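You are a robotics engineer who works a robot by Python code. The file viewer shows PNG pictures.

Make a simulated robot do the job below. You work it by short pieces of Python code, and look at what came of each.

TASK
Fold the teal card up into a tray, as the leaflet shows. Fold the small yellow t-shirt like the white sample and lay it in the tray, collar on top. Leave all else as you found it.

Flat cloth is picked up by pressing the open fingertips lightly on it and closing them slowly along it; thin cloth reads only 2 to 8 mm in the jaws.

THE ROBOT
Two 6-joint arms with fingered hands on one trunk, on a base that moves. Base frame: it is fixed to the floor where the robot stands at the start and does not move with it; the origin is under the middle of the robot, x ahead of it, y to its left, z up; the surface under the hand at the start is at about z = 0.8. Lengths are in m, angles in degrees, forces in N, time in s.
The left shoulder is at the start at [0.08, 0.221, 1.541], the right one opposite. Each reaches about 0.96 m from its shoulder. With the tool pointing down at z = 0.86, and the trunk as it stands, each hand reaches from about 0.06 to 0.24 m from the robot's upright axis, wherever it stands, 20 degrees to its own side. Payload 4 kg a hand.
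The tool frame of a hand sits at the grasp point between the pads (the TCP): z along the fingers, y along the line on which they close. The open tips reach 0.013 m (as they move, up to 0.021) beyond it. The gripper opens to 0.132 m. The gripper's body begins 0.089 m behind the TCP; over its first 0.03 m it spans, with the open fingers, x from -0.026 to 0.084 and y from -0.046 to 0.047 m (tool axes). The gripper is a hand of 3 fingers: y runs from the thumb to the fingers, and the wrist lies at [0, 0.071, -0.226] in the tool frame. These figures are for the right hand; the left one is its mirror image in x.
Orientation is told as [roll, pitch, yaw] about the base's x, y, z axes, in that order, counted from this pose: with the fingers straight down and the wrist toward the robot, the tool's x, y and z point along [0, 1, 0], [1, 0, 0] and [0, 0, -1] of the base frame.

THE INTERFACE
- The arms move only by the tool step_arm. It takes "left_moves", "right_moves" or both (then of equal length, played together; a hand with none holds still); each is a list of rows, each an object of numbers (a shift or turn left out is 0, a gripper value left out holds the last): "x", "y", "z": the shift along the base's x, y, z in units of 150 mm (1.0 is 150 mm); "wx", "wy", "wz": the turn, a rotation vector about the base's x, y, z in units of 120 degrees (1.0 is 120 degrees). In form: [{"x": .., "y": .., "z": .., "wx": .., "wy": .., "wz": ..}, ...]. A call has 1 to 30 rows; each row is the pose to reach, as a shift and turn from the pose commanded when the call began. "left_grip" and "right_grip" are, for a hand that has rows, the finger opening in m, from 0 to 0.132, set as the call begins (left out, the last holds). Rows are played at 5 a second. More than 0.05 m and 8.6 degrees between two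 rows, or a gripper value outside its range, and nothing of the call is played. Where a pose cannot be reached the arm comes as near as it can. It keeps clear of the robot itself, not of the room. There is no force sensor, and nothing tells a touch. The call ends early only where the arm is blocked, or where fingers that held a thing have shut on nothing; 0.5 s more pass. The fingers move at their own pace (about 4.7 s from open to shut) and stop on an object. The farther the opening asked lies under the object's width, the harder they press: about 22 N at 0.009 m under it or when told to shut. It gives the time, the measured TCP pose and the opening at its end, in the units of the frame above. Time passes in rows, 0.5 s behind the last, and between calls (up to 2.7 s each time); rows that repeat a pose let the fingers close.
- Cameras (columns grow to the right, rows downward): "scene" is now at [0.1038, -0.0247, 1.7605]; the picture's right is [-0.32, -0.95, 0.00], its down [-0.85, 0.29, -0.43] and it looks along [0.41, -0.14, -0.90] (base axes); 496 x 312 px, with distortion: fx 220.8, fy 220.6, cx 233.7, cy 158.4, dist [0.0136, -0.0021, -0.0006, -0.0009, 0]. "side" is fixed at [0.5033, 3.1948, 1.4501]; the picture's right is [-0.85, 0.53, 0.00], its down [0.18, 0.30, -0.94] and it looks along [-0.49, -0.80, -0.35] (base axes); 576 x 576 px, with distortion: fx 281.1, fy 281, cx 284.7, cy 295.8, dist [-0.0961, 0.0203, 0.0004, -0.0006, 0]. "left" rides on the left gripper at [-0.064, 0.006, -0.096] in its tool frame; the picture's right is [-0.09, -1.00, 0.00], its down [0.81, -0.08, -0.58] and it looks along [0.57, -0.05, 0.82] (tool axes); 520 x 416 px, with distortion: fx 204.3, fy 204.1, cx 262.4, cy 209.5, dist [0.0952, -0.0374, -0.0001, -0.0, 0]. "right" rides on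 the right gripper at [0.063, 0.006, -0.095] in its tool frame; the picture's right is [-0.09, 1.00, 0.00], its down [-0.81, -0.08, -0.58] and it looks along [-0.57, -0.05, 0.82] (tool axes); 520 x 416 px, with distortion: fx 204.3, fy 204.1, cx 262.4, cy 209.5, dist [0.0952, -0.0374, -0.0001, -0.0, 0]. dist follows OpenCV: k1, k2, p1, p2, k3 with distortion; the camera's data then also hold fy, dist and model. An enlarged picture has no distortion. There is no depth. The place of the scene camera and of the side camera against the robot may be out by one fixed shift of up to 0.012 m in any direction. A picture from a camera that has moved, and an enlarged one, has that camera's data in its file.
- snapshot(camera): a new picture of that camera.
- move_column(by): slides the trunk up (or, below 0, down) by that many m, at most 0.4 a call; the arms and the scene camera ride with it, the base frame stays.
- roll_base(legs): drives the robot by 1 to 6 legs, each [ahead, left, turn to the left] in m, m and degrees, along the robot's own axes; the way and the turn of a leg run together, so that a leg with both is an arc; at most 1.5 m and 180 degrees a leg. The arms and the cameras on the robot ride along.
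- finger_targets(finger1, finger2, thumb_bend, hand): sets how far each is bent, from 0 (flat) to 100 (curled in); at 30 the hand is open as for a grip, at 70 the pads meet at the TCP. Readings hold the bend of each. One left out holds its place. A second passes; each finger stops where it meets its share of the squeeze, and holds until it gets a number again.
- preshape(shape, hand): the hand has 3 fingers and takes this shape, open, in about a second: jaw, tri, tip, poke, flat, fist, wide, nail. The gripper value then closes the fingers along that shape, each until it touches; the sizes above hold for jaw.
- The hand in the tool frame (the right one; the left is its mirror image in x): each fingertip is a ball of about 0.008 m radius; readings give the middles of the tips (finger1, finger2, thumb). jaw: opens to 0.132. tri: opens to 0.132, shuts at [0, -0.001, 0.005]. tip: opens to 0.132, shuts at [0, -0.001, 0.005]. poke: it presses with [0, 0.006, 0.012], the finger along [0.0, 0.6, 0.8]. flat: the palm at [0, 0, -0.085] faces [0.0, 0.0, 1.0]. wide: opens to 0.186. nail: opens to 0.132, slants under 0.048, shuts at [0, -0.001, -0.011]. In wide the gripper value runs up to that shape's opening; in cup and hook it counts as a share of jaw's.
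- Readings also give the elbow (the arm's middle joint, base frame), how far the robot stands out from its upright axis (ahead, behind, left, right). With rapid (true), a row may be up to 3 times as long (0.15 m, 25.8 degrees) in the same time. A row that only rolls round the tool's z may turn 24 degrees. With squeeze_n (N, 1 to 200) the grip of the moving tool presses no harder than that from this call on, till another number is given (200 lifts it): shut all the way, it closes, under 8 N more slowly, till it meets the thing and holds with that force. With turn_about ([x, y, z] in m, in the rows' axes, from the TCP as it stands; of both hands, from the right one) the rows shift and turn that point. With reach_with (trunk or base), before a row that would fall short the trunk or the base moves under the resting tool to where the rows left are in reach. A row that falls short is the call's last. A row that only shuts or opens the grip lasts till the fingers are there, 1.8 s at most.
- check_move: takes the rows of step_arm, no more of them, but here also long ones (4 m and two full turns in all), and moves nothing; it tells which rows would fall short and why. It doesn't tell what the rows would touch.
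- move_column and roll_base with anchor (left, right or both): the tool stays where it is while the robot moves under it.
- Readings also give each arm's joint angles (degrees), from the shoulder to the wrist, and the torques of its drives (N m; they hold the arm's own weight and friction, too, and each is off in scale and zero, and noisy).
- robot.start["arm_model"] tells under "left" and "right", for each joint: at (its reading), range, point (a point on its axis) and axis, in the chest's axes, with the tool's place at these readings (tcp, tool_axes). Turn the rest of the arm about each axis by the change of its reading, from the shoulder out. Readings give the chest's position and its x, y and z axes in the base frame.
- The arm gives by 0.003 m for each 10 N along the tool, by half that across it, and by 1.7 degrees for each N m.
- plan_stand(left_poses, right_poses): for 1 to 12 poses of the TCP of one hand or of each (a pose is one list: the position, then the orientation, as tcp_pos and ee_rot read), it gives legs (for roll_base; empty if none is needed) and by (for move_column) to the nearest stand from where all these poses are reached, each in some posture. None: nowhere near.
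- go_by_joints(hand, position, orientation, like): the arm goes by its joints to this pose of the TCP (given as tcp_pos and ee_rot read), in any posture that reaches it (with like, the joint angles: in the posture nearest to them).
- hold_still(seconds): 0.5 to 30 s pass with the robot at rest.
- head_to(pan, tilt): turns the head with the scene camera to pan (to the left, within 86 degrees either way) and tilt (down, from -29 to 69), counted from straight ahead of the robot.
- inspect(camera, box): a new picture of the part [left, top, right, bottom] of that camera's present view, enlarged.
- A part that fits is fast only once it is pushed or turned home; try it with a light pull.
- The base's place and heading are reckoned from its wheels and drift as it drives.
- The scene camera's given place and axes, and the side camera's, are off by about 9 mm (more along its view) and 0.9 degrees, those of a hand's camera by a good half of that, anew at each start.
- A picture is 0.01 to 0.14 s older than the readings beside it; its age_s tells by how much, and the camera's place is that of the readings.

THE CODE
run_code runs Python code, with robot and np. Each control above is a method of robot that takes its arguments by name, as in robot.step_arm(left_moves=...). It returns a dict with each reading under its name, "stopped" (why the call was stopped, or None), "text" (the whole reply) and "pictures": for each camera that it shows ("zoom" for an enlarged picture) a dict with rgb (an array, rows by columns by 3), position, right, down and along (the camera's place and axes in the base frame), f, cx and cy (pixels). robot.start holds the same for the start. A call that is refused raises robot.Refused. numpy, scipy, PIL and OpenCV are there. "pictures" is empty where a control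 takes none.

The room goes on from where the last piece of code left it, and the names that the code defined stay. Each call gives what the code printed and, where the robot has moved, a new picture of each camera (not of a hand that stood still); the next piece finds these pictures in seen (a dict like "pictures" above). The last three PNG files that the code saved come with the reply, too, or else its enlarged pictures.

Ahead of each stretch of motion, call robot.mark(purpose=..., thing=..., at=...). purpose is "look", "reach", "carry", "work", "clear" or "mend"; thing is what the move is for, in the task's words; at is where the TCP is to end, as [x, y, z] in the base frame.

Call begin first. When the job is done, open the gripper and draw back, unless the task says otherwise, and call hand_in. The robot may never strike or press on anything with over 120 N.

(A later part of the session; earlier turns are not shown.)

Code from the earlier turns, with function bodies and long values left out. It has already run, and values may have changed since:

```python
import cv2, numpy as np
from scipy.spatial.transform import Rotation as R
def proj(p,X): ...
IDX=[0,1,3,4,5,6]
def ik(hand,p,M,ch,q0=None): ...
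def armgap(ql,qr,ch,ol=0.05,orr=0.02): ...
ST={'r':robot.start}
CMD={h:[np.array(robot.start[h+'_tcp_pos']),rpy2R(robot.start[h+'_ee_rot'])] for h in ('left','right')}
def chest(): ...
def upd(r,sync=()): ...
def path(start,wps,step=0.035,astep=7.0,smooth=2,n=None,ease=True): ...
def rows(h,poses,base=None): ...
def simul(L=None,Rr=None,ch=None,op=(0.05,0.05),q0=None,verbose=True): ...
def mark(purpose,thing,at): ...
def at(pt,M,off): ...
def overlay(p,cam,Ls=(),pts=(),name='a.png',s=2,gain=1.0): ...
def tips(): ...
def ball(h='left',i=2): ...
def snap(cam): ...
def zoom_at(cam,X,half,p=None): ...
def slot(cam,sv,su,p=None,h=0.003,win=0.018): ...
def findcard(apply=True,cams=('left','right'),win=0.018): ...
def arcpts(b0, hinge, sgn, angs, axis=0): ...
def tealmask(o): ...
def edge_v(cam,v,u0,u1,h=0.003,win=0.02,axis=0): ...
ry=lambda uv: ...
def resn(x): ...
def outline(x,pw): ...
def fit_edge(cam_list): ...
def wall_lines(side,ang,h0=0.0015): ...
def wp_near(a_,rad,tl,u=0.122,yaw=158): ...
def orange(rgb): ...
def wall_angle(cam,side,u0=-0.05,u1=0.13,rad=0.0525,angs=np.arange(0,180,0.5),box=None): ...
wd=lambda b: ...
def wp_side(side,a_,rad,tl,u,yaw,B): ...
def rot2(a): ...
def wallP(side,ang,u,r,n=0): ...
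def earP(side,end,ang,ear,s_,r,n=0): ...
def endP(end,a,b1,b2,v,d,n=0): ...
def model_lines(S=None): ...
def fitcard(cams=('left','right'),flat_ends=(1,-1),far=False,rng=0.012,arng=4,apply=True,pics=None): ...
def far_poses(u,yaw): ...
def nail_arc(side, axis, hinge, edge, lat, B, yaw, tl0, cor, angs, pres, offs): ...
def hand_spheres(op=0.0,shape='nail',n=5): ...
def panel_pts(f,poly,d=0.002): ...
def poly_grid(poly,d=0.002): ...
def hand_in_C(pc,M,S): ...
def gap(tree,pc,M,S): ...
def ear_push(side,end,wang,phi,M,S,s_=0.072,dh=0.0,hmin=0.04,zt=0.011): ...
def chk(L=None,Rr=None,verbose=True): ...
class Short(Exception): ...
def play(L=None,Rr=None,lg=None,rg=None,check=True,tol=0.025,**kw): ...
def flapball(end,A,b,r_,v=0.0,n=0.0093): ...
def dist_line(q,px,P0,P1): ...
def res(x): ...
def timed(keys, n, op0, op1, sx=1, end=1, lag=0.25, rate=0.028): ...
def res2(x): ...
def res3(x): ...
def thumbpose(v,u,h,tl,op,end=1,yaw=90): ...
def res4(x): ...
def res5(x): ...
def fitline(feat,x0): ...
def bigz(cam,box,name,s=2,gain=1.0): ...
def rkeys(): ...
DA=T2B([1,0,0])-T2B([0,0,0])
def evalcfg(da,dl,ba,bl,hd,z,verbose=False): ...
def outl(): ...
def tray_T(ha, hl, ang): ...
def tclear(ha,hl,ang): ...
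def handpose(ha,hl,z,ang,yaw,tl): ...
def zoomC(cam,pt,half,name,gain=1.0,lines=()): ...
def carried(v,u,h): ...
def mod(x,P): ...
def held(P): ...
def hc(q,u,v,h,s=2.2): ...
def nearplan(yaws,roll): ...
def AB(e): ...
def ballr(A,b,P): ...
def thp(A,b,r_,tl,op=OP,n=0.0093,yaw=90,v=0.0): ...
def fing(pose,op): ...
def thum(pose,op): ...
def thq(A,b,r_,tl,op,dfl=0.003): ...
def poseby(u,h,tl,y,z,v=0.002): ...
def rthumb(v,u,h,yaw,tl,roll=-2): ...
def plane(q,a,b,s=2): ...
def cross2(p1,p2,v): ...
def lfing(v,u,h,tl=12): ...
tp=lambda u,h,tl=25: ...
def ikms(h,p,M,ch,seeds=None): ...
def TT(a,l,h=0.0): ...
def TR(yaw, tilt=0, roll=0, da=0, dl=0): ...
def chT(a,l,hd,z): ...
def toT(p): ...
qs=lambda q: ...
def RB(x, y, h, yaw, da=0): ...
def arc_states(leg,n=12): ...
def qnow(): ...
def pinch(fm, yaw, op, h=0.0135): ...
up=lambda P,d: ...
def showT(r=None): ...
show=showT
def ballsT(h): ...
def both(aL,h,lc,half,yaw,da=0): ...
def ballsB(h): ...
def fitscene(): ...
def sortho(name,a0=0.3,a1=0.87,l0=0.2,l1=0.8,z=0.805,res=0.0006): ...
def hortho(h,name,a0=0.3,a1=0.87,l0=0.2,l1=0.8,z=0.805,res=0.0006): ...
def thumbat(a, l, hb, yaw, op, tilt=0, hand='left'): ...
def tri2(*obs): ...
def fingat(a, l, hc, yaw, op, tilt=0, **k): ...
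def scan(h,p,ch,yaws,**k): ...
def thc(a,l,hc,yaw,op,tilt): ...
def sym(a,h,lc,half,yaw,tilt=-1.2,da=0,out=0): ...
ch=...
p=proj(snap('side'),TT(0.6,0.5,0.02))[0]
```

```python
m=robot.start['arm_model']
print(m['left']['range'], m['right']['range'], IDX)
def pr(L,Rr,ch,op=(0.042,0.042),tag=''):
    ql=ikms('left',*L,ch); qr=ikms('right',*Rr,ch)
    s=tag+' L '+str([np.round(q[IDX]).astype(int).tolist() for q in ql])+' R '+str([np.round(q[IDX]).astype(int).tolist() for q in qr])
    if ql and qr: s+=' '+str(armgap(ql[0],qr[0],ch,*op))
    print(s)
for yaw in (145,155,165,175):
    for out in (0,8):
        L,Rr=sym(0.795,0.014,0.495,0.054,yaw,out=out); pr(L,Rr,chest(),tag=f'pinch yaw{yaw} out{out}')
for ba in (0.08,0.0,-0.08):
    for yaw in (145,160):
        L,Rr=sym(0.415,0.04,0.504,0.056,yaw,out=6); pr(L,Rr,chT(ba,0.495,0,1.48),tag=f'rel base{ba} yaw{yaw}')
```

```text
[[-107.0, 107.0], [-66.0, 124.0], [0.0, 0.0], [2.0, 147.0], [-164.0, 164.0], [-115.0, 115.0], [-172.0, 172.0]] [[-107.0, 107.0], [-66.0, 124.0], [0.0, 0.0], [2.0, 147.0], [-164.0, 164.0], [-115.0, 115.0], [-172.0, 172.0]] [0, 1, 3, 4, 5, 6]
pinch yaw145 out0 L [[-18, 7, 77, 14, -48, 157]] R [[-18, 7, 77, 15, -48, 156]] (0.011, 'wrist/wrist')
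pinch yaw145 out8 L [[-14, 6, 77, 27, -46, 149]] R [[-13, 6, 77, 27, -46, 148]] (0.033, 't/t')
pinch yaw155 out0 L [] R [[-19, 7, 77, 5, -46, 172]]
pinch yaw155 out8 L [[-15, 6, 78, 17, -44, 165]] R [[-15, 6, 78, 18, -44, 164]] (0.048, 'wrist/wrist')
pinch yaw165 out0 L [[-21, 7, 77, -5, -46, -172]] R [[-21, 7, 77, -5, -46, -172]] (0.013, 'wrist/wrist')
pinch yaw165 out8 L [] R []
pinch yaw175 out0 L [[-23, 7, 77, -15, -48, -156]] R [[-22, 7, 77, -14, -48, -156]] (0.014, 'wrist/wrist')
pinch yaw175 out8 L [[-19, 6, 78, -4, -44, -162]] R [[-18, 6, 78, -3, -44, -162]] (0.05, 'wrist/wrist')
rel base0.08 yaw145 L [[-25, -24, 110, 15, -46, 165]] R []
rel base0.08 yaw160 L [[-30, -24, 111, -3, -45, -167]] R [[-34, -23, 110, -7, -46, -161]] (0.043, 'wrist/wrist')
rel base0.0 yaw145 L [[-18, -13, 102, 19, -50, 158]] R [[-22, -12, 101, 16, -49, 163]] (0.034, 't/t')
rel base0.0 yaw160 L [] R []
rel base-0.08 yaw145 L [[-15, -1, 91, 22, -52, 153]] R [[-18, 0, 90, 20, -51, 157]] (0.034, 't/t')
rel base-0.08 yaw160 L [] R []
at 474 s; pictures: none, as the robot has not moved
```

```python
def symr(a,h,lc,half,out=8,tilt=-1.2,da=0,yaw=180):
    return [TT(a,lc+half,h),TR(yaw,tilt=tilt,da=da,dl=out)],[TT(a,lc-half,h),TR(-yaw,tilt=tilt,da=da,dl=-out)]
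for ba,z in ((0.259,1.48),(0.16,1.48),(0.13,1.48),(0.13,1.44),(0.10,1.44)):
    ch=chT(ba,0.495,0,z)
    for (a,h) in ((0.77,0.016),(0.62,0.15),(0.46,0.035),(0.42,0.08)):
        L,Rr=symr(a,h,0.497,0.052); pr(L,Rr,ch,op=(0.056,0.056),tag=f'b{ba} z{z} a{a} h{h}')
print(ST['r']['text'])
```

```text
b0.259 z1.48 a0.77 h0.016 L [[-20, 2, 84, -9, -47, -153]] R [[-21, 2, 83, -10, -47, -152]] (0.046, 'wrist/wrist')
b0.259 z1.48 a0.62 h0.15 L [[-32, -19, 126, -15, -70, -145]] R [[-33, -19, 125, -16, -70, -143]] (0.046, 'wrist/wrist')
b0.259 z1.48 a0.46 h0.035 L [[-68, -36, 116, -38, -63, -96]] R [[-69, -35, 116, -38, -64, -96]] (0.046, 'wrist/wrist')
b0.259 z1.48 a0.42 h0.08 L [[-85, -39, 125, -39, -78, -87]] R [[-85, -38, 125, -39, -78, -87]] (0.046, 'wrist/wrist')
b0.16 z1.48 a0.77 h0.016 L [[-16, 18, 63, -6, -41, -158]] R [[-17, 18, 62, -7, -41, -157]] (0.046, 'wrist/wrist')
b0.16 z1.48 a0.62 h0.15 L [[-23, -5, 114, -9, -70, -154]] R [[-24, -5, 113, -10, -70, -153]] (0.046, 'wrist/wrist')
b0.16 z1.48 a0.46 h0.035 L [[-41, -27, 112, -25, -52, -126]] R [[-43, -26, 111, -26, -53, -125]] (0.046, 'wrist/wrist')
b0.16 z1.48 a0.42 h0.08 L [[-50, -32, 122, -28, -61, -120]] R [[-52, -31, 122, -29, -62, -118]] (0.046, 'wrist/wrist')
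b0.13 z1.48 a0.77 h0.016 L [[-15, 23, 54, -5, -38, -159]] R [[-16, 24, 54, -6, -38, -158]] (0.046, 'wrist/wrist')
b0.13 z1.48 a0.62 h0.15 L [[-21, -1, 109, -8, -69, -156]] R [[-22, -1, 109, -8, -69, -155]] (0.046, 'wrist/wrist')
b0.13 z1.48 a0.46 h0.035 L [[-36, -23, 109, -21, -52, -133]] R [[-38, -23, 109, -22, -52, -131]] (0.046, 'wrist/wrist')
b0.13 z1.48 a0.42 h0.08 L [[-43, -29, 120, -24, -59, -127]] R [[-45, -28, 120, -25, -60, -126]] (0.046, 'wrist/wrist')
b0.13 z1.44 a0.77 h0.016 L [[-15, 21, 64, -5, -46, -160]] R [[-16, 22, 64, -5, -46, -159]] (0.046, 'wrist/wrist')
b0.13 z1.44 a0.62 h0.15 L [[-21, 0, 115, -8, -76, -157]] R [[-22, 1, 114, -8, -76, -156]] (0.047, 'wrist/wrist')
b0.13 z1.44 a0.46 h0.035 L [[-36, -24, 117, -20, -58, -136]] R [[-38, -23, 116, -20, -58, -134]] (0.046, 'wrist/wrist')
b0.13 z1.44 a0.42 h0.08 L [[-43, -29, 127, -23, -65, -130]] R [[-45, -28, 127, -23, -66, -129]] (0.046, 'wrist/wrist')
b0.1 z1.44 a0.77 h0.016 L [[-14, 27, 55, -4, -43, -161]] R [[-15, 27, 55, -5, -43, -160]] (0.046, 'wrist/wrist')
b0.1 z1.44 a0.62 h0.15 L [[-20, 5, 110, -7, -75, -158]] R [[-21, 5, 109, -7, -75, -157]] (0.046, 'wrist/wrist')
b0.1 z1.44 a0.46 h0.035 L [[-32, -20, 114, -17, -58, -141]] R [[-34, -20, 113, -18, -58, -139]] (0.046, 'wrist/wrist')
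b0.1 z1.44 a0.42 h0.08 L [[-38, -25, 125, -19, -65, -137]] R [[-39, -25, 124, -20, -66, -135]] (0.046, 'wrist/wrist')
clock: 473.7
left_tcp_pos: [0.6692, 0.107, 0.8946]
left_ee_rot: [0.3, 0.3, 50.1]
left_opening: 0.0454
left_shape: jaw
left_bend: [56.0, 56.0, 56.0]
left_fingertips: [[-0.0115, 0.0314, 0.005], [0.0129, 0.0301, 0.0052], [0.0002, -0.0325, 0.0042]]
left_joint angles: [-49.3, -25.4, 0.0, 120.9, 29.6, -67.6, 130.8]
left_joint torques: [1.78, -0.32, 0.39, 7.72, 0.53, 0.33, -0.01]
left_elbow: [0.686, 0.505, 1.125]
right_tcp_pos: [0.9087, -0.0824, 0.8787]
right_ee_rot: [0.0, 0.1, -127.8]
right_opening: 0.0211
right_shape: jaw
right_bend: [64.0, 64.0, 64.0]
right_fingertips: [[0.0115, 0.0178, 0.0042], [-0.0117, 0.0179, 0.0046], [0.0002, -0.0188, 0.0045]]
right_joint angles: [-15.5, 11.4, 0.0, 82.4, 38.4, -81.9, 105.8]
right_joint torques: [0.96, 13.83, -0.13, 7.68, 0.42, 0.02, -0.08]
right_elbow: [0.542, -0.018, 1.1199]
left joints allow a turn about the tool's z of: [70.0, -30.0]
right joints allow a turn about the tool's z of: [50.0, -60.0]
trunk travel left (down, up): [-0.733, 0.107]
robot x, y, heading: [0.4983, 0.2448, -36.0]
stands out: [0.61, 0.29, 0.39, 0.31]
chest position: [0.504, 0.2463, 1.4799]
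chest axes: [[0.8093, -0.5874, -0.0012], [0.5874, 0.8093, -0.0005], [0.0013, -0.0003, 1.0]]
head pan, tilt: [0.0, 68.7]
at 474 s; pictures: none, as the robot has not moved
```

```python
def W(a,l,h,yaw,**k): return [TT(a,l,h),TR(yaw,**k)]
Lg,Rg=symr(0.7685,0.055,0.495,0.052,tilt=-2.0)
wl=[W(0.52,0.55,0.10,0),W(0.62,0.62,0.10,-85),W(0.74,0.59,0.085,-150,dl=6),Lg]
wr=[W(0.79,0.42,0.09,0),W(0.785,0.385,0.09,90),W(0.775,0.415,0.075,152,dl=-6),Rg]
L=path(CMD['left'],wl,n=24); Rr=path(CMD['right'],wr,n=24)
def maxstep(P,st):
    P=[st]+P
    return max(np.linalg.norm(P[i+1][0]-P[i][0]) for i in range(len(P)-1)), max(np.degrees(np.linalg.norm(R.from_matrix(P[i+1][1]@P[i][1].T).as_rotvec())) for i in range(len(P)-1))
print(maxstep(L,CMD['left']),maxstep(Rr,CMD['right']))
simul(L,Rr,op=(0.056,0.056))
ext=[symr(a,h,0.497,0.052,tilt=-2.0) for a,h in ((0.7685,0.016),(0.70,0.12),(0.59,0.035),(0.55,0.04),(0.53,0.09))]
print(robot.check_move(left_moves=rows('left',L+[e[0] for e in ext]),right_moves=rows('right',Rr+[e[1] for e in ext]))['text'])
for P in (Lg,Rg):
    print([np.round(toT(P[0]+P[1]@np.array(t)),4) for t in ([0.012,0.036,0.0055],[-0.012,0.036,0.0055],[0,-0.037,0.0043])])
```

```text
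(np.float64(0.022530218327321598), np.float64(13.297903371072547)) (np.float64(0.0105503812668894), np.float64(13.598437671014471))
n 24 bad [('r', 5), ('l', 6), ('r', 6), ('l', 7), ('r', 7), ('l', 8), ('r', 8), ('l', 9), ('r', 9), ('l', 10), ('r', 10), ('l', 11), ('r', 11), ('l', 12), ('r', 12), ('l', 13), ('r', 13), ('l', 14)] {'l-leaf': (0.505, 't', 0), 'l-board': (0.224, 't', 23), 'r-leaf': (0.344, 'upper', 1), 'r-board': (0.157, 'f', 9), 'arms': (0.046, 'wrist/wrist', 23)} maxjump {'left': 20, 'right': 16} end q {'left': array([ -21.,    2.,   90.,   -8.,  -54., -154.]), 'right': array([ -20.,    1.,   90.,   -8.,  -54., -154.])}
left hand would fall short: row 7, 8, 9, 10, 11, 12, 13, 14, 15, 16, 17, 18, 19, 20, 21, 22, 23, 24, 25, 26, 27, 28, 29 (row 7: joint 5 at its end (1 is at the shoulder); short by 0.01 m and 9.0 degrees; another posture of the arm reaches the last pose; with reach_with the robot looks for a place from which the rows are in reach)
right hand would fall short: row 7, 8, 9, 10, 11, 12, 13, 14, 15, 16, 17, 18, 19, 20, 21, 22, 23, 24, 25, 26, 27, 28, 29 (row 7: joint 5 at its end (1 is at the shoulder); short by 0.008 m and 13.0 degrees; another posture of the arm reaches the last pose; with reach_with the robot looks for a place from which the rows are in reach)
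left fingertips at the last pose, as now bent (base frame): [[0.733, 0.16, 0.884], [0.72, 0.14, 0.887], [0.777, 0.113, 0.884]]
right fingertips at the last pose, as now bent (base frame): [[0.668, 0.05, 0.883], [0.682, 0.069, 0.887], [0.705, 0.038, 0.885]]
[array([0.7323, 0.5345, 0.0525]), array([0.7323, 0.5583, 0.0491]), array([0.8053, 0.5462, 0.0495])]
[array([0.7323, 0.4317, 0.0491]), array([0.7323, 0.4555, 0.0525]), array([0.8053, 0.4438, 0.0495])]
at 474 s; pictures: scene, side
```

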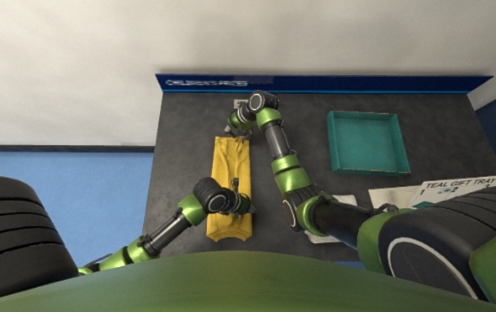

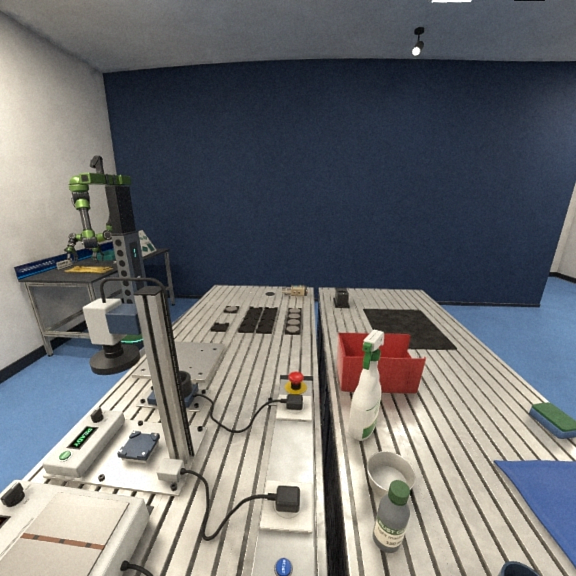

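```python
Lg,Rg=symr(0.7685,0.055,0.495,0.052,tilt=-1.8)
wl=[W(0.53,0.53,0.10,30,da=-20,dl=12),W(0.60,0.58,0.10,-30,da=-30,dl=12),W(0.67,0.60,0.10,-90,da=-15,dl=14),W(0.745,0.58,0.085,-150,dl=10),Lg]
wr=[W(0.79,0.43,0.09,-30,da=-22,dl=-4),W(0.79,0.40,0.095,30,da=-27,dl=-8),W(0.785,0.395,0.095,90,da=-13,dl=-12),W(0.775,0.415,0.075,152,dl=-10),Rg]
L=path(CMD['left'],wl,n=24); Rr=path(CMD['right'],wr,n=24)
print(maxstep(L,CMD['left']),maxstep(Rr,CMD['right']))
simul(L,Rr,op=(0.056,0.056))
q={h:qnow(h) for h in ('left','right')}
for k in range(24):
    for h,P in (('left',L),('right',Rr)): q[h],ok=ik(h,*P[k],chest(),q[h])
    if k%2==0: print(k,np.round(q['left'][IDX]),np.round(q['right'][IDX]),armgap(q['left'],q['right'],chest(),0.056,0.056))
ext=[symr(a,h,0.497,0.052,tilt=-2.0) for a,h in ((0.7685,0.016),(0.70,0.12),(0.59,0.035),(0.55,0.04),(0.53,0.09))]
print(robot.check_move(left_moves=rows('left',L+[e[0] for e in ext]),right_moves=rows('right',Rr+[e[1] for e in ext]))['text'])
```

```text
(np.float64(0.017958047616773408), np.float64(13.489503123578467)) (np.float64(0.010598460640954458), np.float64(13.692634577867523))
n 24 bad [] {'l-leaf': (0.505, 't', 0), 'l-board': (0.224, 't', 23), 'r-leaf': (0.343, 'upper', 3), 'r-board': (0.199, 'cam', 0), 'arms': (0.046, 'wrist/wrist', 23)} maxjump {'left': 15, 'right': 14} end q {'left': array([ -21.,    2.,   90.,   -8.,  -54., -154.]), 'right': array([ -20.,    1.,   91.,   -8.,  -54., -154.])}
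Traceback (most recent call last):
  File "code304", line 8, in <module>
    q={h:qnow(h) for h in ('left','right')}
         ~~~~^^^
TypeError: qnow() takes 0 positional arguments but 1 was given
at 474 s; pictures: none, as the robot has not moved
```

```python
q={h:np.array(ST['r'][h+'_joint angles'],float) for h in ('left','right')}
for k in range(24):
    for h,P in (('left',L),('right',Rr)): q[h],ok=ik(h,*P[k],chest(),q[h])
    if k%2==0: print(k,np.round(q['left'][IDX]),np.round(q['right'][IDX]),armgap(q['left'],q['right'],chest(),0.056,0.056))
ext=[symr(a,h,0.497,0.052,tilt=-2.0) for a,h in ((0.7685,0.016),(0.70,0.12),(0.59,0.035),(0.55,0.04),(0.53,0.09))]
print(robot.check_move(left_moves=rows('left',L+[e[0] for e in ext]),right_moves=rows('right',Rr+[e[1] for e in ext]))['text'])
```

```text
0 [-47. -25. 121.  31. -71. 121.] [-15.  12.  82.  38. -85.  99.] (0.083, 'wrist/elb')
2 [-43. -26. 122.  35. -78.  99.] [-15.  11.  84.  36. -92.  82.] (0.094, 'cam/elb')
4 [-37. -27. 122.  35. -88.  75.] [ -15.   10.   86.   31. -100.   62.] (0.098, 'cam/elb')
6 [-32. -26. 122.  28. -99.  50.] [ -15.    9.   88.   23. -107.   40.] (0.108, 'cam/elb')
8 [ -31.  -23.  121.   13. -106.   27.] [ -16.    8.   90.    8. -111.   15.] (0.124, 'cam/elb')
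10 [ -31.  -21.  119.   -3. -109.   -0.] [ -17.    7.   91.   -7. -111.  -12.] (0.104, 'f/cam')
12 [ -28.  -17.  117.  -18. -107.  -31.] [ -18.    6.   92.  -20. -107.  -39.] (0.105, 'f/cam')
14 [ -26.  -13.  113.  -28. -100.  -59.] [-20.   6.  93. -28. -98. -64.] (0.117, 'wrist/fore2')
16 [-24.  -9. 108. -31. -89. -84.] [-20.   4.  93. -31. -87. -86.] (0.097, 'wrist/wrist')
18 [ -22.   -5.  104.  -28.  -77. -106.] [ -20.    3.   94.  -28.  -75. -107.] (0.086, 'wrist/wrist')
20 [ -21.   -2.   98.  -22.  -67. -127.] [ -20.    2.   93.  -21.  -65. -127.] (0.081, 'wrist/wrist')
22 [ -21.    0.   93.  -13.  -57. -145.] [ -20.    1.   92.  -13.  -57. -146.] (0.065, 'wrist/wrist')
left hand would fall short: row 16, 17, 18, 19, 20, 21, 22, 23, 24, 25, 26, 27, 28, 29 (row 16: joint 5 at its end (1 is at the shoulder); short by 0.014 m and 314.0 degrees; another posture of the arm reaches the last pose; with reach_with the robot looks for a place from which the rows are in reach)
right hand would fall short: row 16, 17, 18, 19, 20, 21, 22, 23, 24, 25, 26, 27, 28, 29 (row 16: joint 5 at its end (1 is at the shoulder); short by 0.003 m and 308.0 degrees; another posture of the arm reaches the last pose; with reach_with the robot looks for a place from which the rows are in reach)
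left fingertips at the last pose, as now bent (base frame): [[0.733, 0.16, 0.884], [0.72, 0.14, 0.887], [0.777, 0.113, 0.884]]
right fingertips at the last pose, as now bent (base frame): [[0.668, 0.05, 0.883], [0.682, 0.069, 0.887], [0.705, 0.038, 0.885]]
at 474 s; pictures: scene, side
```

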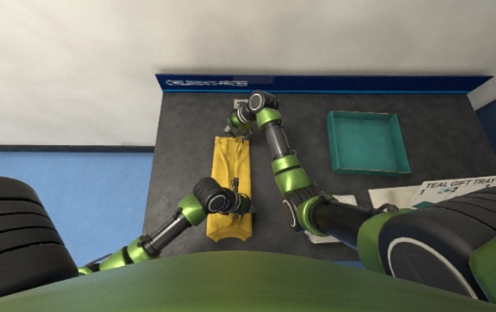

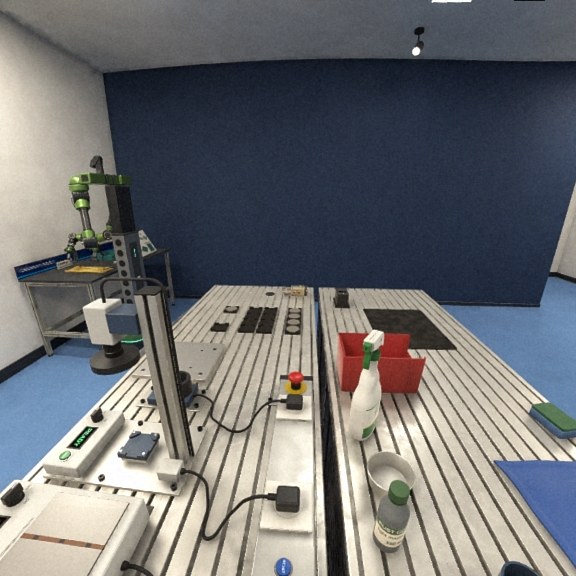

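```python
def rows(h,P):
    p0,M0=CMD[h]; out=[]; prev=np.zeros(3)
    for p,M in P:
        rv=R.from_matrix(M@M0.T).as_rotvec(); n=np.linalg.norm(rv)
        if n>1.5:
            alt=rv*(1-2*np.pi/n)
            if np.linalg.norm(alt-prev)<np.linalg.norm(rv-prev): rv=alt
        prev=rv; d=(p-p0)/0.15; w=np.degrees(rv)/120
        out.append(dict(x=float(d[0]),y=float(d[1]),z=float(d[2]),wx=float(w[0]),wy=float(w[1]),wz=float(w[2])))
    return out
print(robot.check_move(left_moves=rows('left',L+[e[0] for e in ext]),right_moves=rows('right',Rr+[e[1] for e in ext]))['text'])
```

```text
every row is in reach
left fingertips at the last pose, as now bent (base frame): [[0.733, 0.16, 0.884], [0.72, 0.14, 0.887], [0.777, 0.113, 0.884]]
right fingertips at the last pose, as now bent (base frame): [[0.668, 0.05, 0.883], [0.682, 0.069, 0.887], [0.705, 0.038, 0.885]]
at 474 s; pictures: scene, side
```

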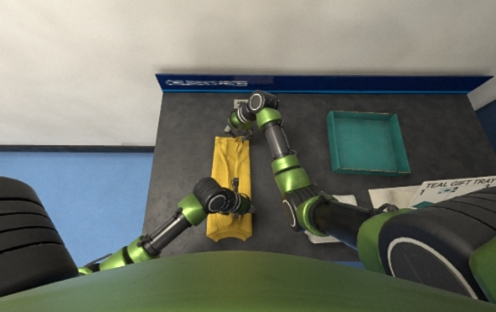

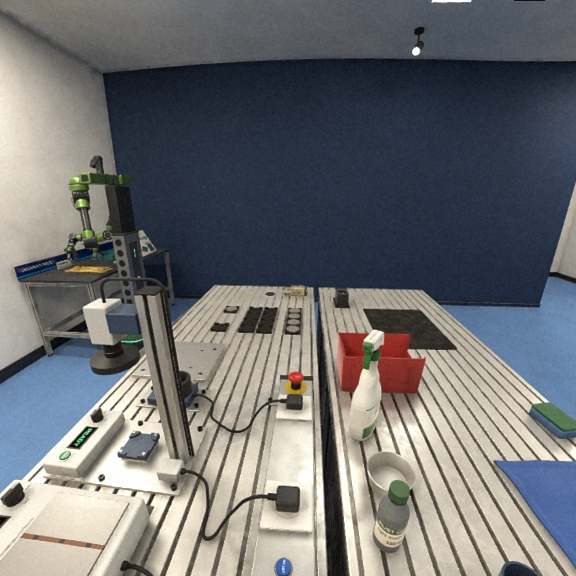

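```python
wl=[W(0.53,0.53,0.10,30,da=-24,dl=12),W(0.60,0.58,0.10,-30,da=-34,dl=12),W(0.67,0.60,0.10,-90,da=-17,dl=14),W(0.745,0.58,0.085,-150,dl=10),Lg]
wr=[W(0.79,0.43,0.09,-30,da=-27,dl=-4),W(0.79,0.40,0.095,30,da=-32,dl=-8),W(0.785,0.395,0.095,90,da=-15,dl=-12),W(0.775,0.415,0.075,152,dl=-10),Rg]
L=path(CMD['left'],wl,n=26); Rr=path(CMD['right'],wr,n=26)
simul(L,Rr,op=(0.056,0.056))
mark('reach','hem of the yellow t-shirt',Rg[0])
play(L,Rr,0.056,0.056,rapid=True)
for h in ('left','right'): print(h,ballsT(h))
hortho('left','a.png',0.70,0.86,0.39,0.61,0.806,0.0003)
hortho('right','b.png',0.70,0.86,0.39,0.61,0.806,0.0003)
```

```text
n 26 bad [] {'l-leaf': (0.505, 't', 0), 'l-board': (0.224, 't', 25), 'r-leaf': (0.344, 'upper', 3), 'r-board': (0.199, 'cam', 0), 'arms': (0.046, 'wrist/wrist', 25)} maxjump {'left': 14, 'right': 12} end q {'left': array([ -21.,    2.,   90.,   -8.,  -54., -154.]), 'right': array([ -20.,    1.,   91.,   -8.,  -54., -154.])}
left T [0.7695 0.5468 0.0548] err [ 1.  -0.2 -0.2] open 0.0554 [53.0, 53.0, 53.0] [-21, 1, 91, -8, -54, -154]
right T [0.7681 0.442  0.0548] err [-0.4 -1.  -0.2] open 0.0554 [53.0, 53.0, 53.0] [-21, 1, 92, -8, -54, -154]
stopped None chest z 1.48 t 479.5
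left [[0.7342 0.5585 0.049 ]
 [0.7326 0.5347 0.0528]
 [0.8063 0.5461 0.0493]]
right [[0.7314 0.4306 0.0494]
 [0.7318 0.4548 0.0532]
 [0.8052 0.4427 0.0501]]
at 479 s; pictures: scene, right, left, side, a.png, b.png
```

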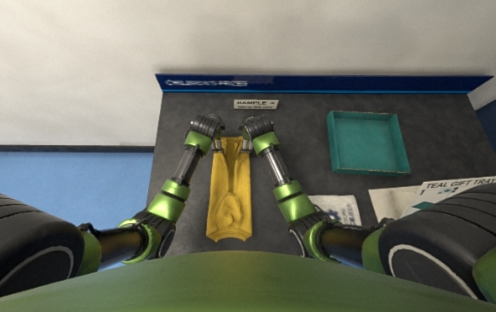

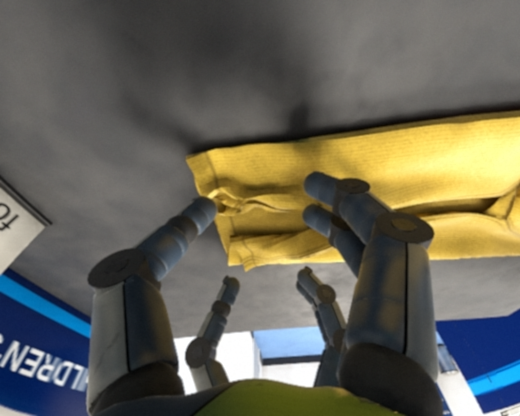

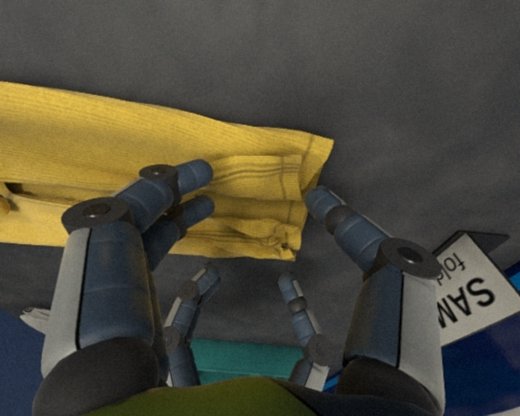

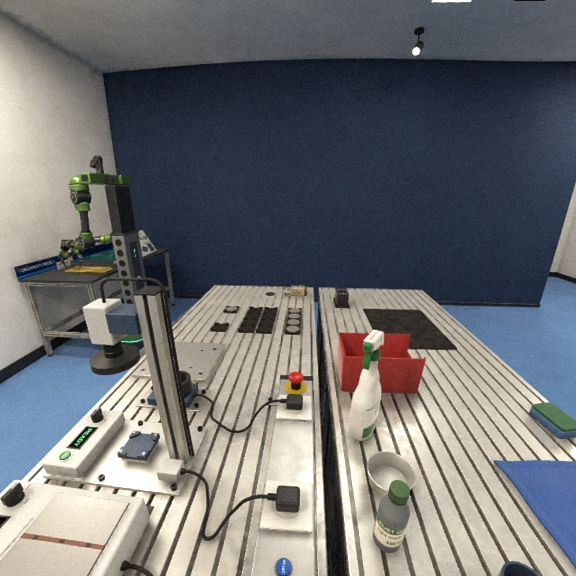

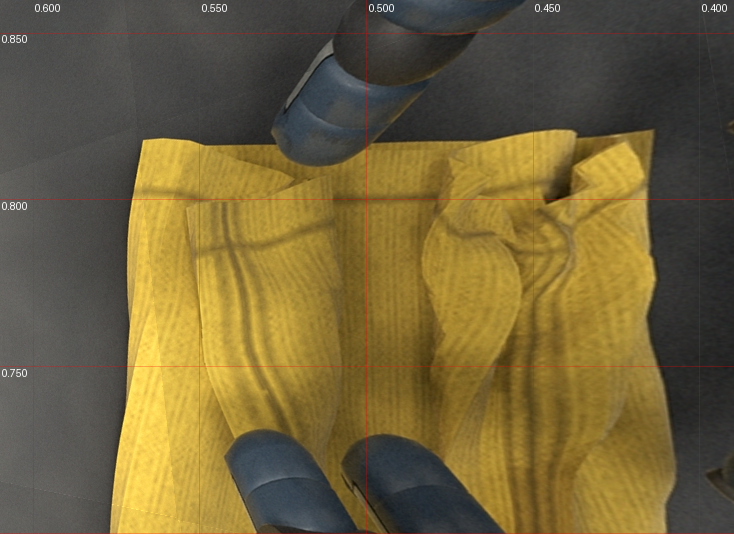

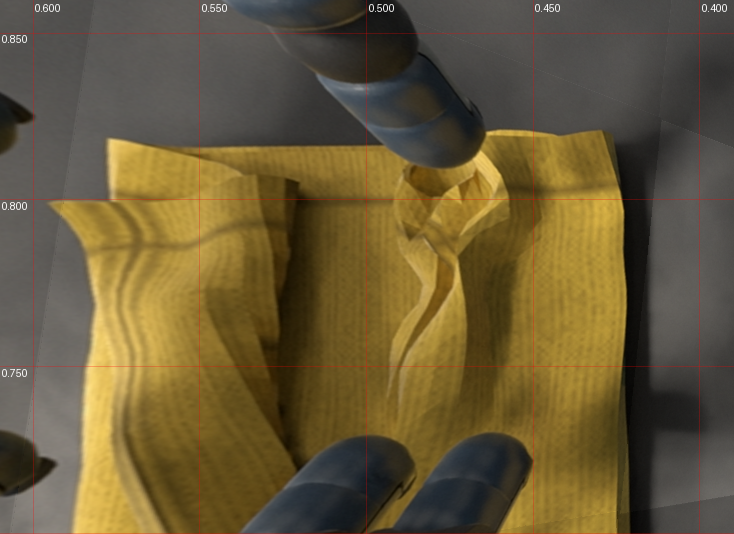

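```python
Lg,Rg=symr(0.7680,0.0168,0.4955,0.0515,tilt=-1.8)
Rg[0]=Rg[0]+0.002*DA
mark('reach','hem of the yellow t-shirt',Rg[0])
play(path(CMD['left'],[Lg],n=5),path(CMD['right'],[Rg],n=5))
for h in ('left','right'): print(h,ballsT(h))
bigz('left',[130,70,400,290],'a.png',s=1.0,gain=1.3)
bigz('right',[130,70,400,290],'b.png',s=1.0,gain=1.0)
```

```text
left T [0.7691 0.5466 0.0191] err [ 1.1 -0.4  2.3] open 0.0557 [53.0, 53.0, 53.0] [-21, 2, 84, -9, -48, -152]
right T [0.7696 0.4428 0.018 ] err [-0.4 -1.2  1.2] open 0.0554 [53.0, 53.0, 53.0] [-21, 2, 84, -9, -48, -153]
stopped None chest z 1.4802 t 480.9
left [[0.7329 0.558  0.0138]
 [0.7324 0.5344 0.0169]
 [0.806  0.546  0.0138]]
right [[0.7328 0.4315 0.0125]
 [0.7333 0.4557 0.0163]
 [0.8067 0.4435 0.0134]]
at 481 s; pictures: scene, right, left, side, a.png, b.png
```

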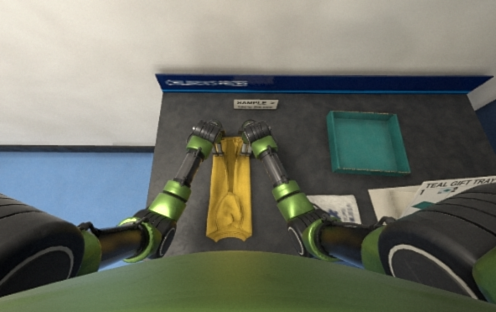

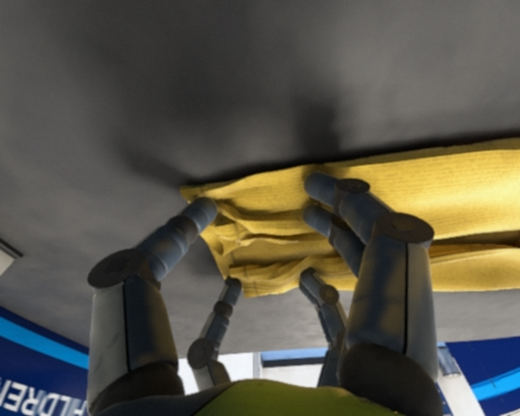

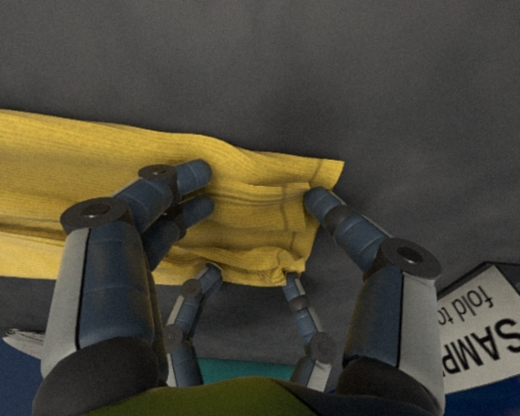

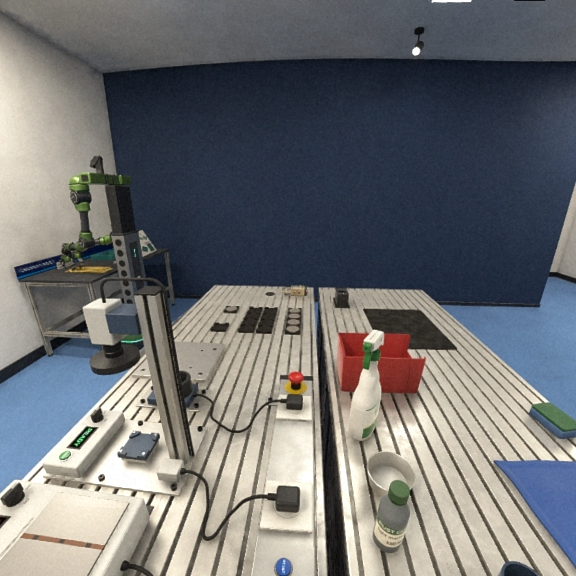

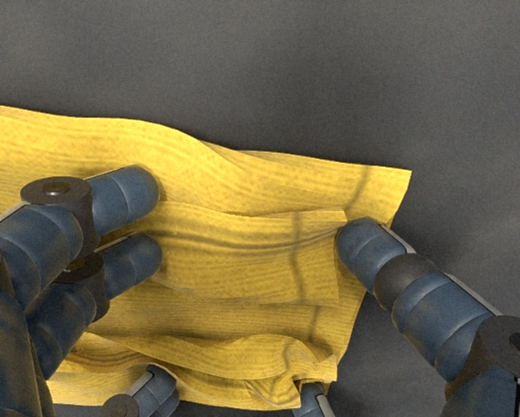

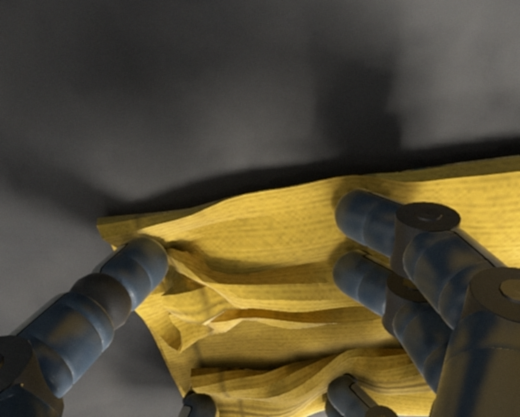

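```python
def lin(h,d,n,hold=0):
    p,M=CMD[h]; return [[p+np.array(d)*min((k+1)/n,1),M] for k in range(n+hold)]
Z=np.array([0,0,1.0])
mark('work','hem of the yellow t-shirt',CMD['right'][0]-0.02*DA)
play(lin('left',-0.02*DA-0.0003*Z,7,4),lin('right',-0.02*DA-0.0014*Z,7,4),0.0,0.0)
for h in ('left','right'): print(h,ballsT(h))
bigz('left',[150,90,380,280],'a.png',s=1.3,gain=1.3)
bigz('right',[140,90,370,280],'b.png',s=1.3,gain=1.0)
p=proj(snap('side'),TT(0.74,0.5,0.03))[0]; bigz('side',[p[0]-18,p[1]-18,p[0]+18,p[1]+18],'c.png',s=1.3)
```

```text
left T [0.7488 0.5459 0.0196] err [ 0.8 -1.1  3.1] open 0.0058 [69.0, 70.0, 67.0] [-22, -1, 87, -10, -48, -151]
right T [0.7492 0.4433 0.0179] err [-0.8 -0.7  2.5] open 0.0058 [70.0, 69.0, 66.0] [-22, -1, 87, -10, -48, -151]
stopped None chest z 1.48 t 483.8
left [[0.7379 0.5576 0.0129]
 [0.7415 0.5334 0.0154]
 [0.7648 0.5445 0.0137]]
right [[0.743  0.4321 0.01  ]
 [0.74   0.4562 0.0138]
 [0.7664 0.4444 0.0138]]
at 485 s; pictures: scene, right, left, side, a.png, b.png, c.png
```

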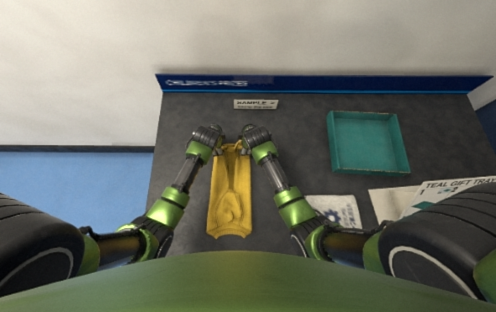

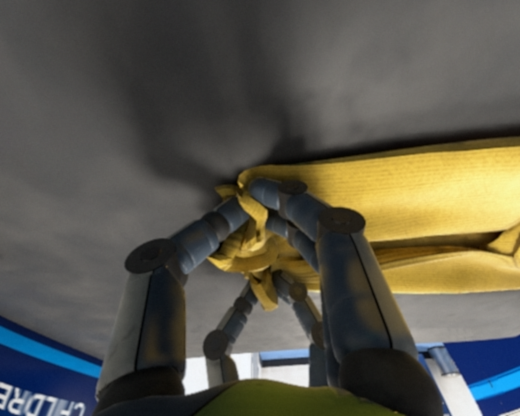

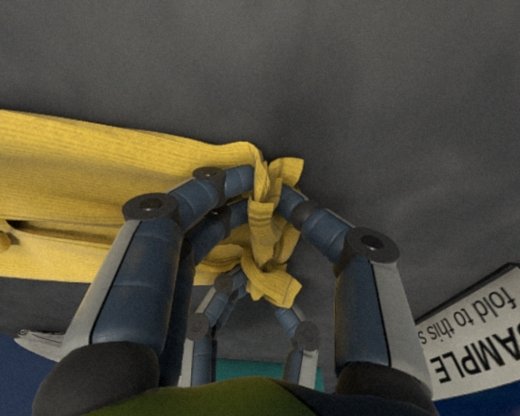

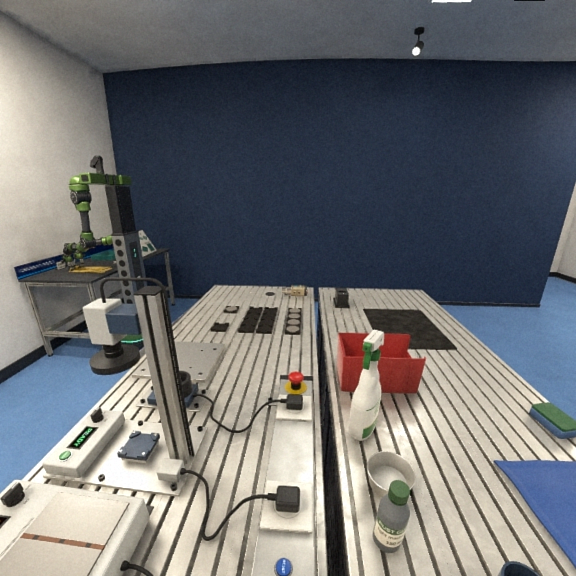

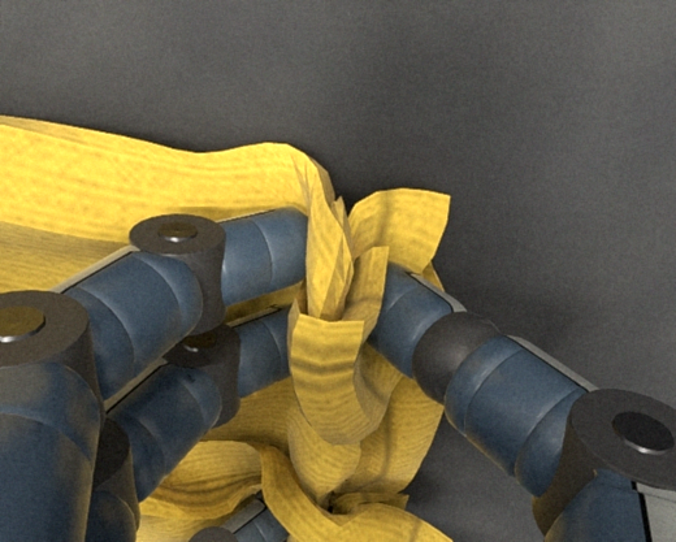

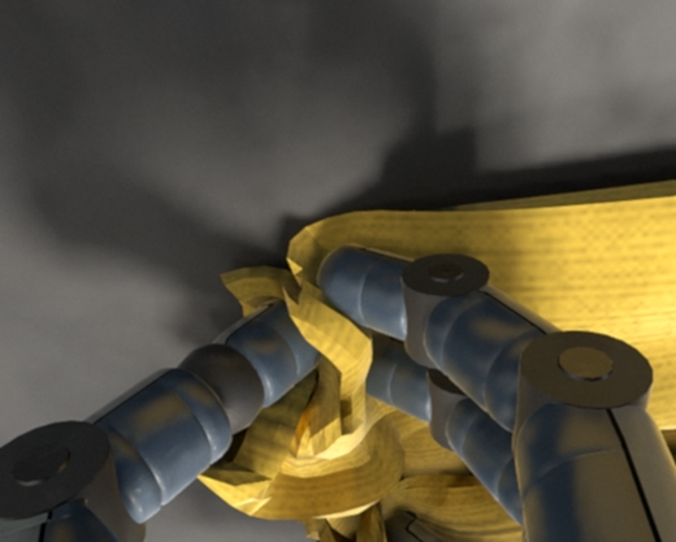

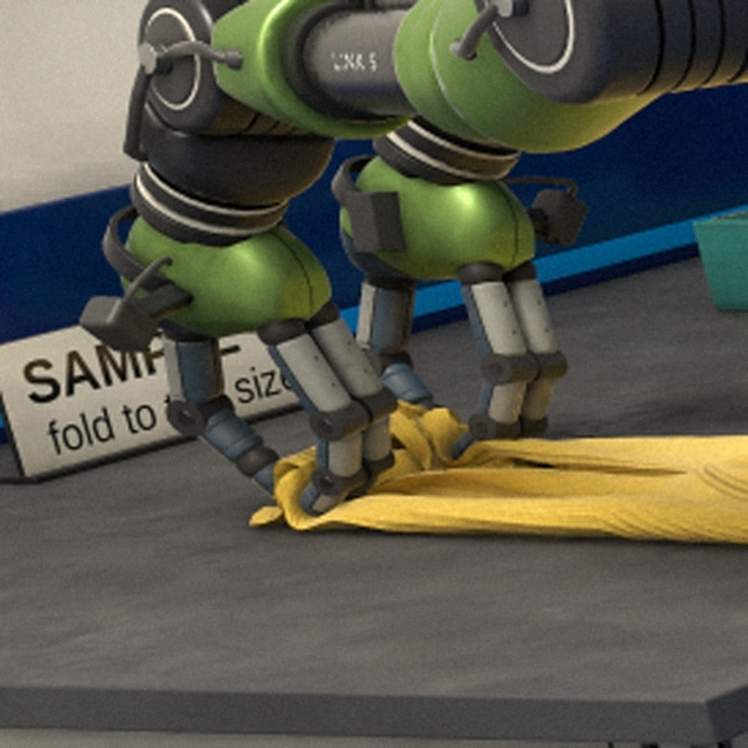

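```python
w=[symr(a,h,0.4965,0.0515,tilt=-1.8) for a,h in ((0.742,0.05),(0.715,0.095),(0.685,0.115))]
mark('work','cross fold of the yellow t-shirt',w[-1][1][0])
play(path(CMD['left'],[x[0] for x in w],step=0.02),path(CMD['right'],[x[1] for x in w],step=0.02))
p=proj(snap('side'),TT(0.62,0.5,0.05))[0]; bigz('side',[p[0]-28,p[1]-28,p[0]+28,p[1]+28],'c.png',s=1.5)
sortho('a.png',0.33,0.85,0.33,0.68,0.805,0.0007)
```

```text
left T [0.6859 0.5474 0.1148] err [ 0.9 -0.6 -0.2] open 0.0064 [70.0, 70.0, 66.0] [-26, -10, 113, -11, -65, -150]
right T [0.6852 0.4438 0.1145] err [ 0.2 -1.2 -0.5] open 0.0051 [72.0, 71.0, 66.0] [-26, -10, 113, -11, -65, -149]
stopped None chest z 1.4799 t 486.6
at 490 s; pictures: scene, right, left, side, c.png, a.png
```

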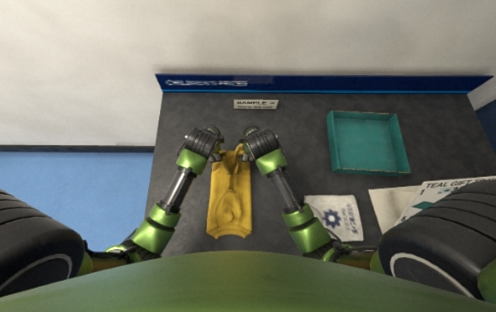

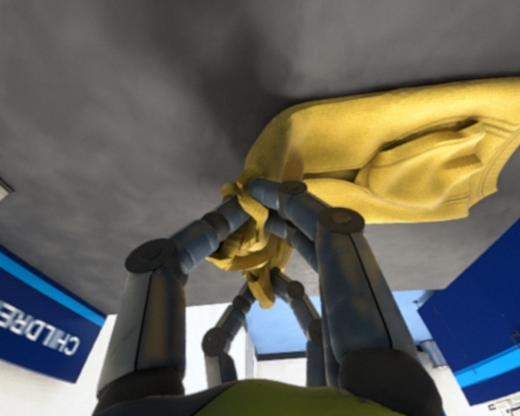

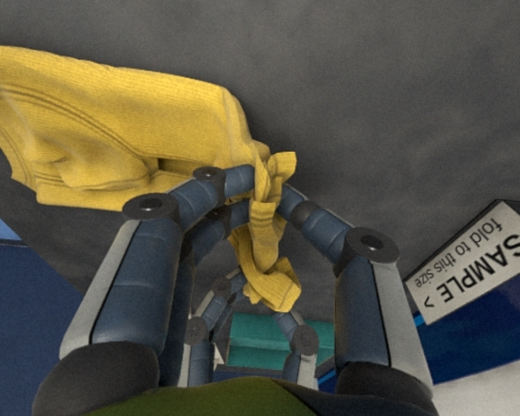

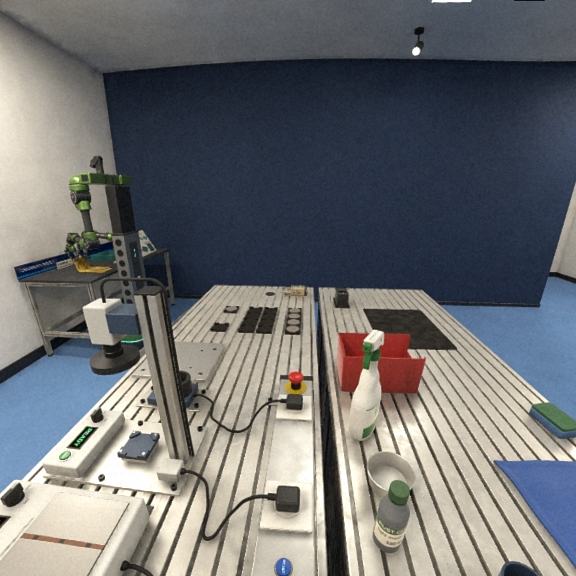

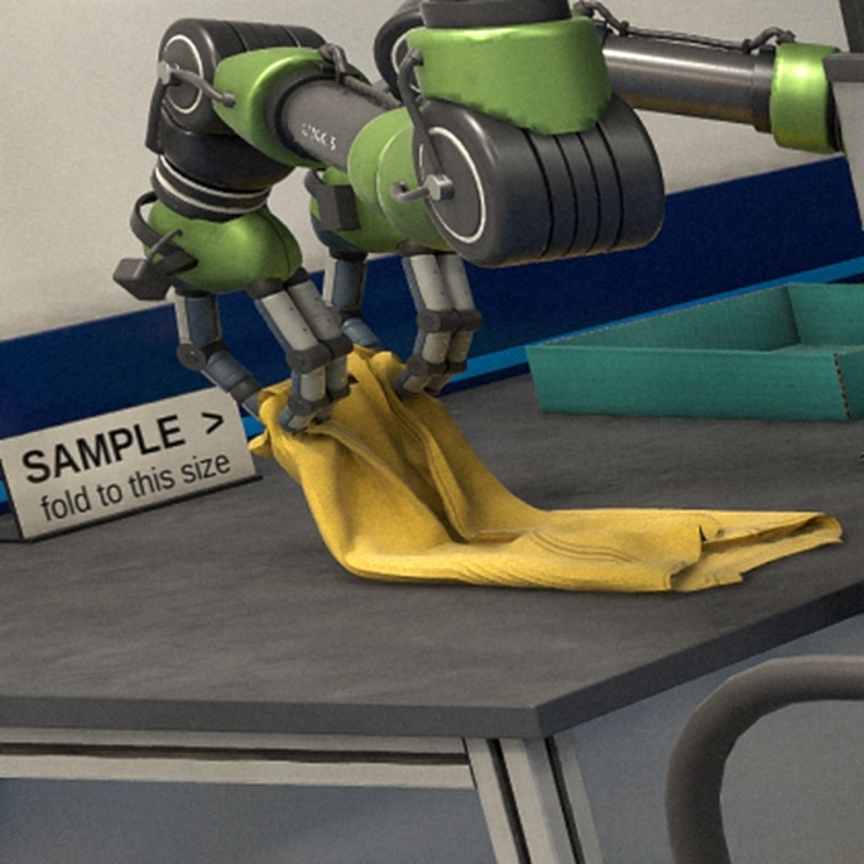

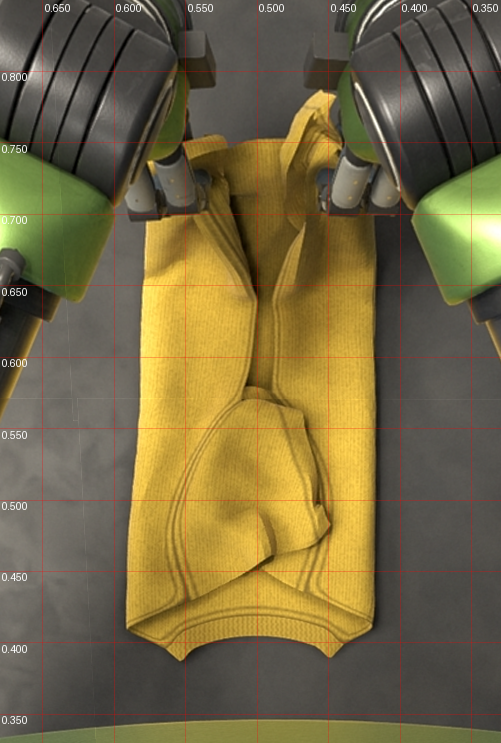

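```python
show(ST['r']); print(ST['r']['robot x, y, heading'], toT(np.r_[ST['r']['robot x, y, heading'][:2],0.8]))
s=snap('right'); print(np.round(toT(np.array(s['position'])),4))
p=proj(snap('side'),TT(0.62,0.5,0.05))[0]; bigz('side',[p[0]-28,p[1]-28,p[0]+28,p[1]+28],'c.png',s=1.0)
```

```text
left T [0.6859 0.5474 0.1148] err [ 0.9 -0.6 -0.2] open 0.0064 [70.0, 70.0, 66.0] [-26, -10, 113, -11, -65, -150]
right T [0.6852 0.4438 0.1145] err [ 0.2 -1.2 -0.5] open 0.0051 [72.0, 71.0, 66.0] [-26, -10, 113, -11, -65, -149]
stopped None chest z 1.4799 t 486.6
[0.4982, 0.2448, -36.0] [0.2592 0.4909 0.    ]
[0.6819 0.3682 0.2003]
at 490 s; pictures: c.png
```

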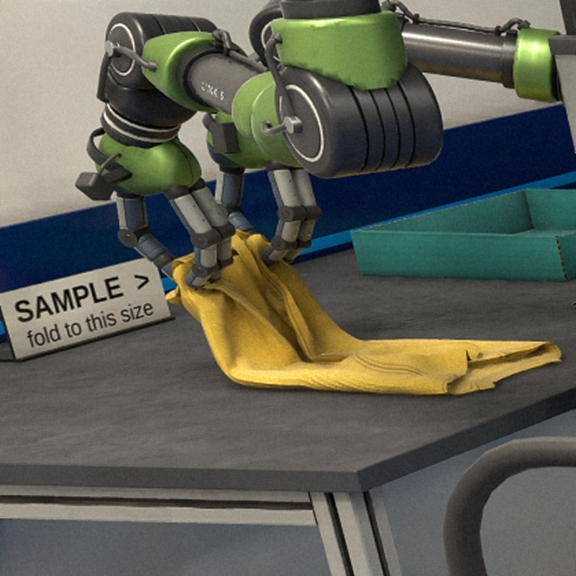

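```python
mark('work','cross fold of the yellow t-shirt',TT(0.555,0.45,0.115))
r=upd(robot.roll_base(legs=[[-0.128,0.006,0]]),sync=('left','right')); show(r)
print(r['robot x, y, heading'], toT(np.r_[r['robot x, y, heading'][:2],0.8]))
p=proj(snap('side'),TT(0.55,0.5,0.05))[0]; bigz('side',[p[0]-26,p[1]-26,p[0]+26,p[1]+26],'c.png',s=1.5)
sortho('a.png',0.33,0.75,0.33,0.68,0.805,0.0006)
```

```text
left T [0.5593 0.5545 0.114 ] err [0. 0. 0.] open 0.0064 [70.0, 70.0, 66.0] [-26, -10, 113, -11, -65, -150]
right T [0.5587 0.4509 0.1142] err [0. 0. 0.] open 0.0051 [72.0, 71.0, 66.0] [-26, -10, 113, -11, -65, -150]
stopped None chest z 1.4799 t 491.9
[0.4039, 0.3256, -35.6] [0.1354 0.5008 0.    ]
at 493 s; pictures: scene, right, left, side, c.png, a.png
```

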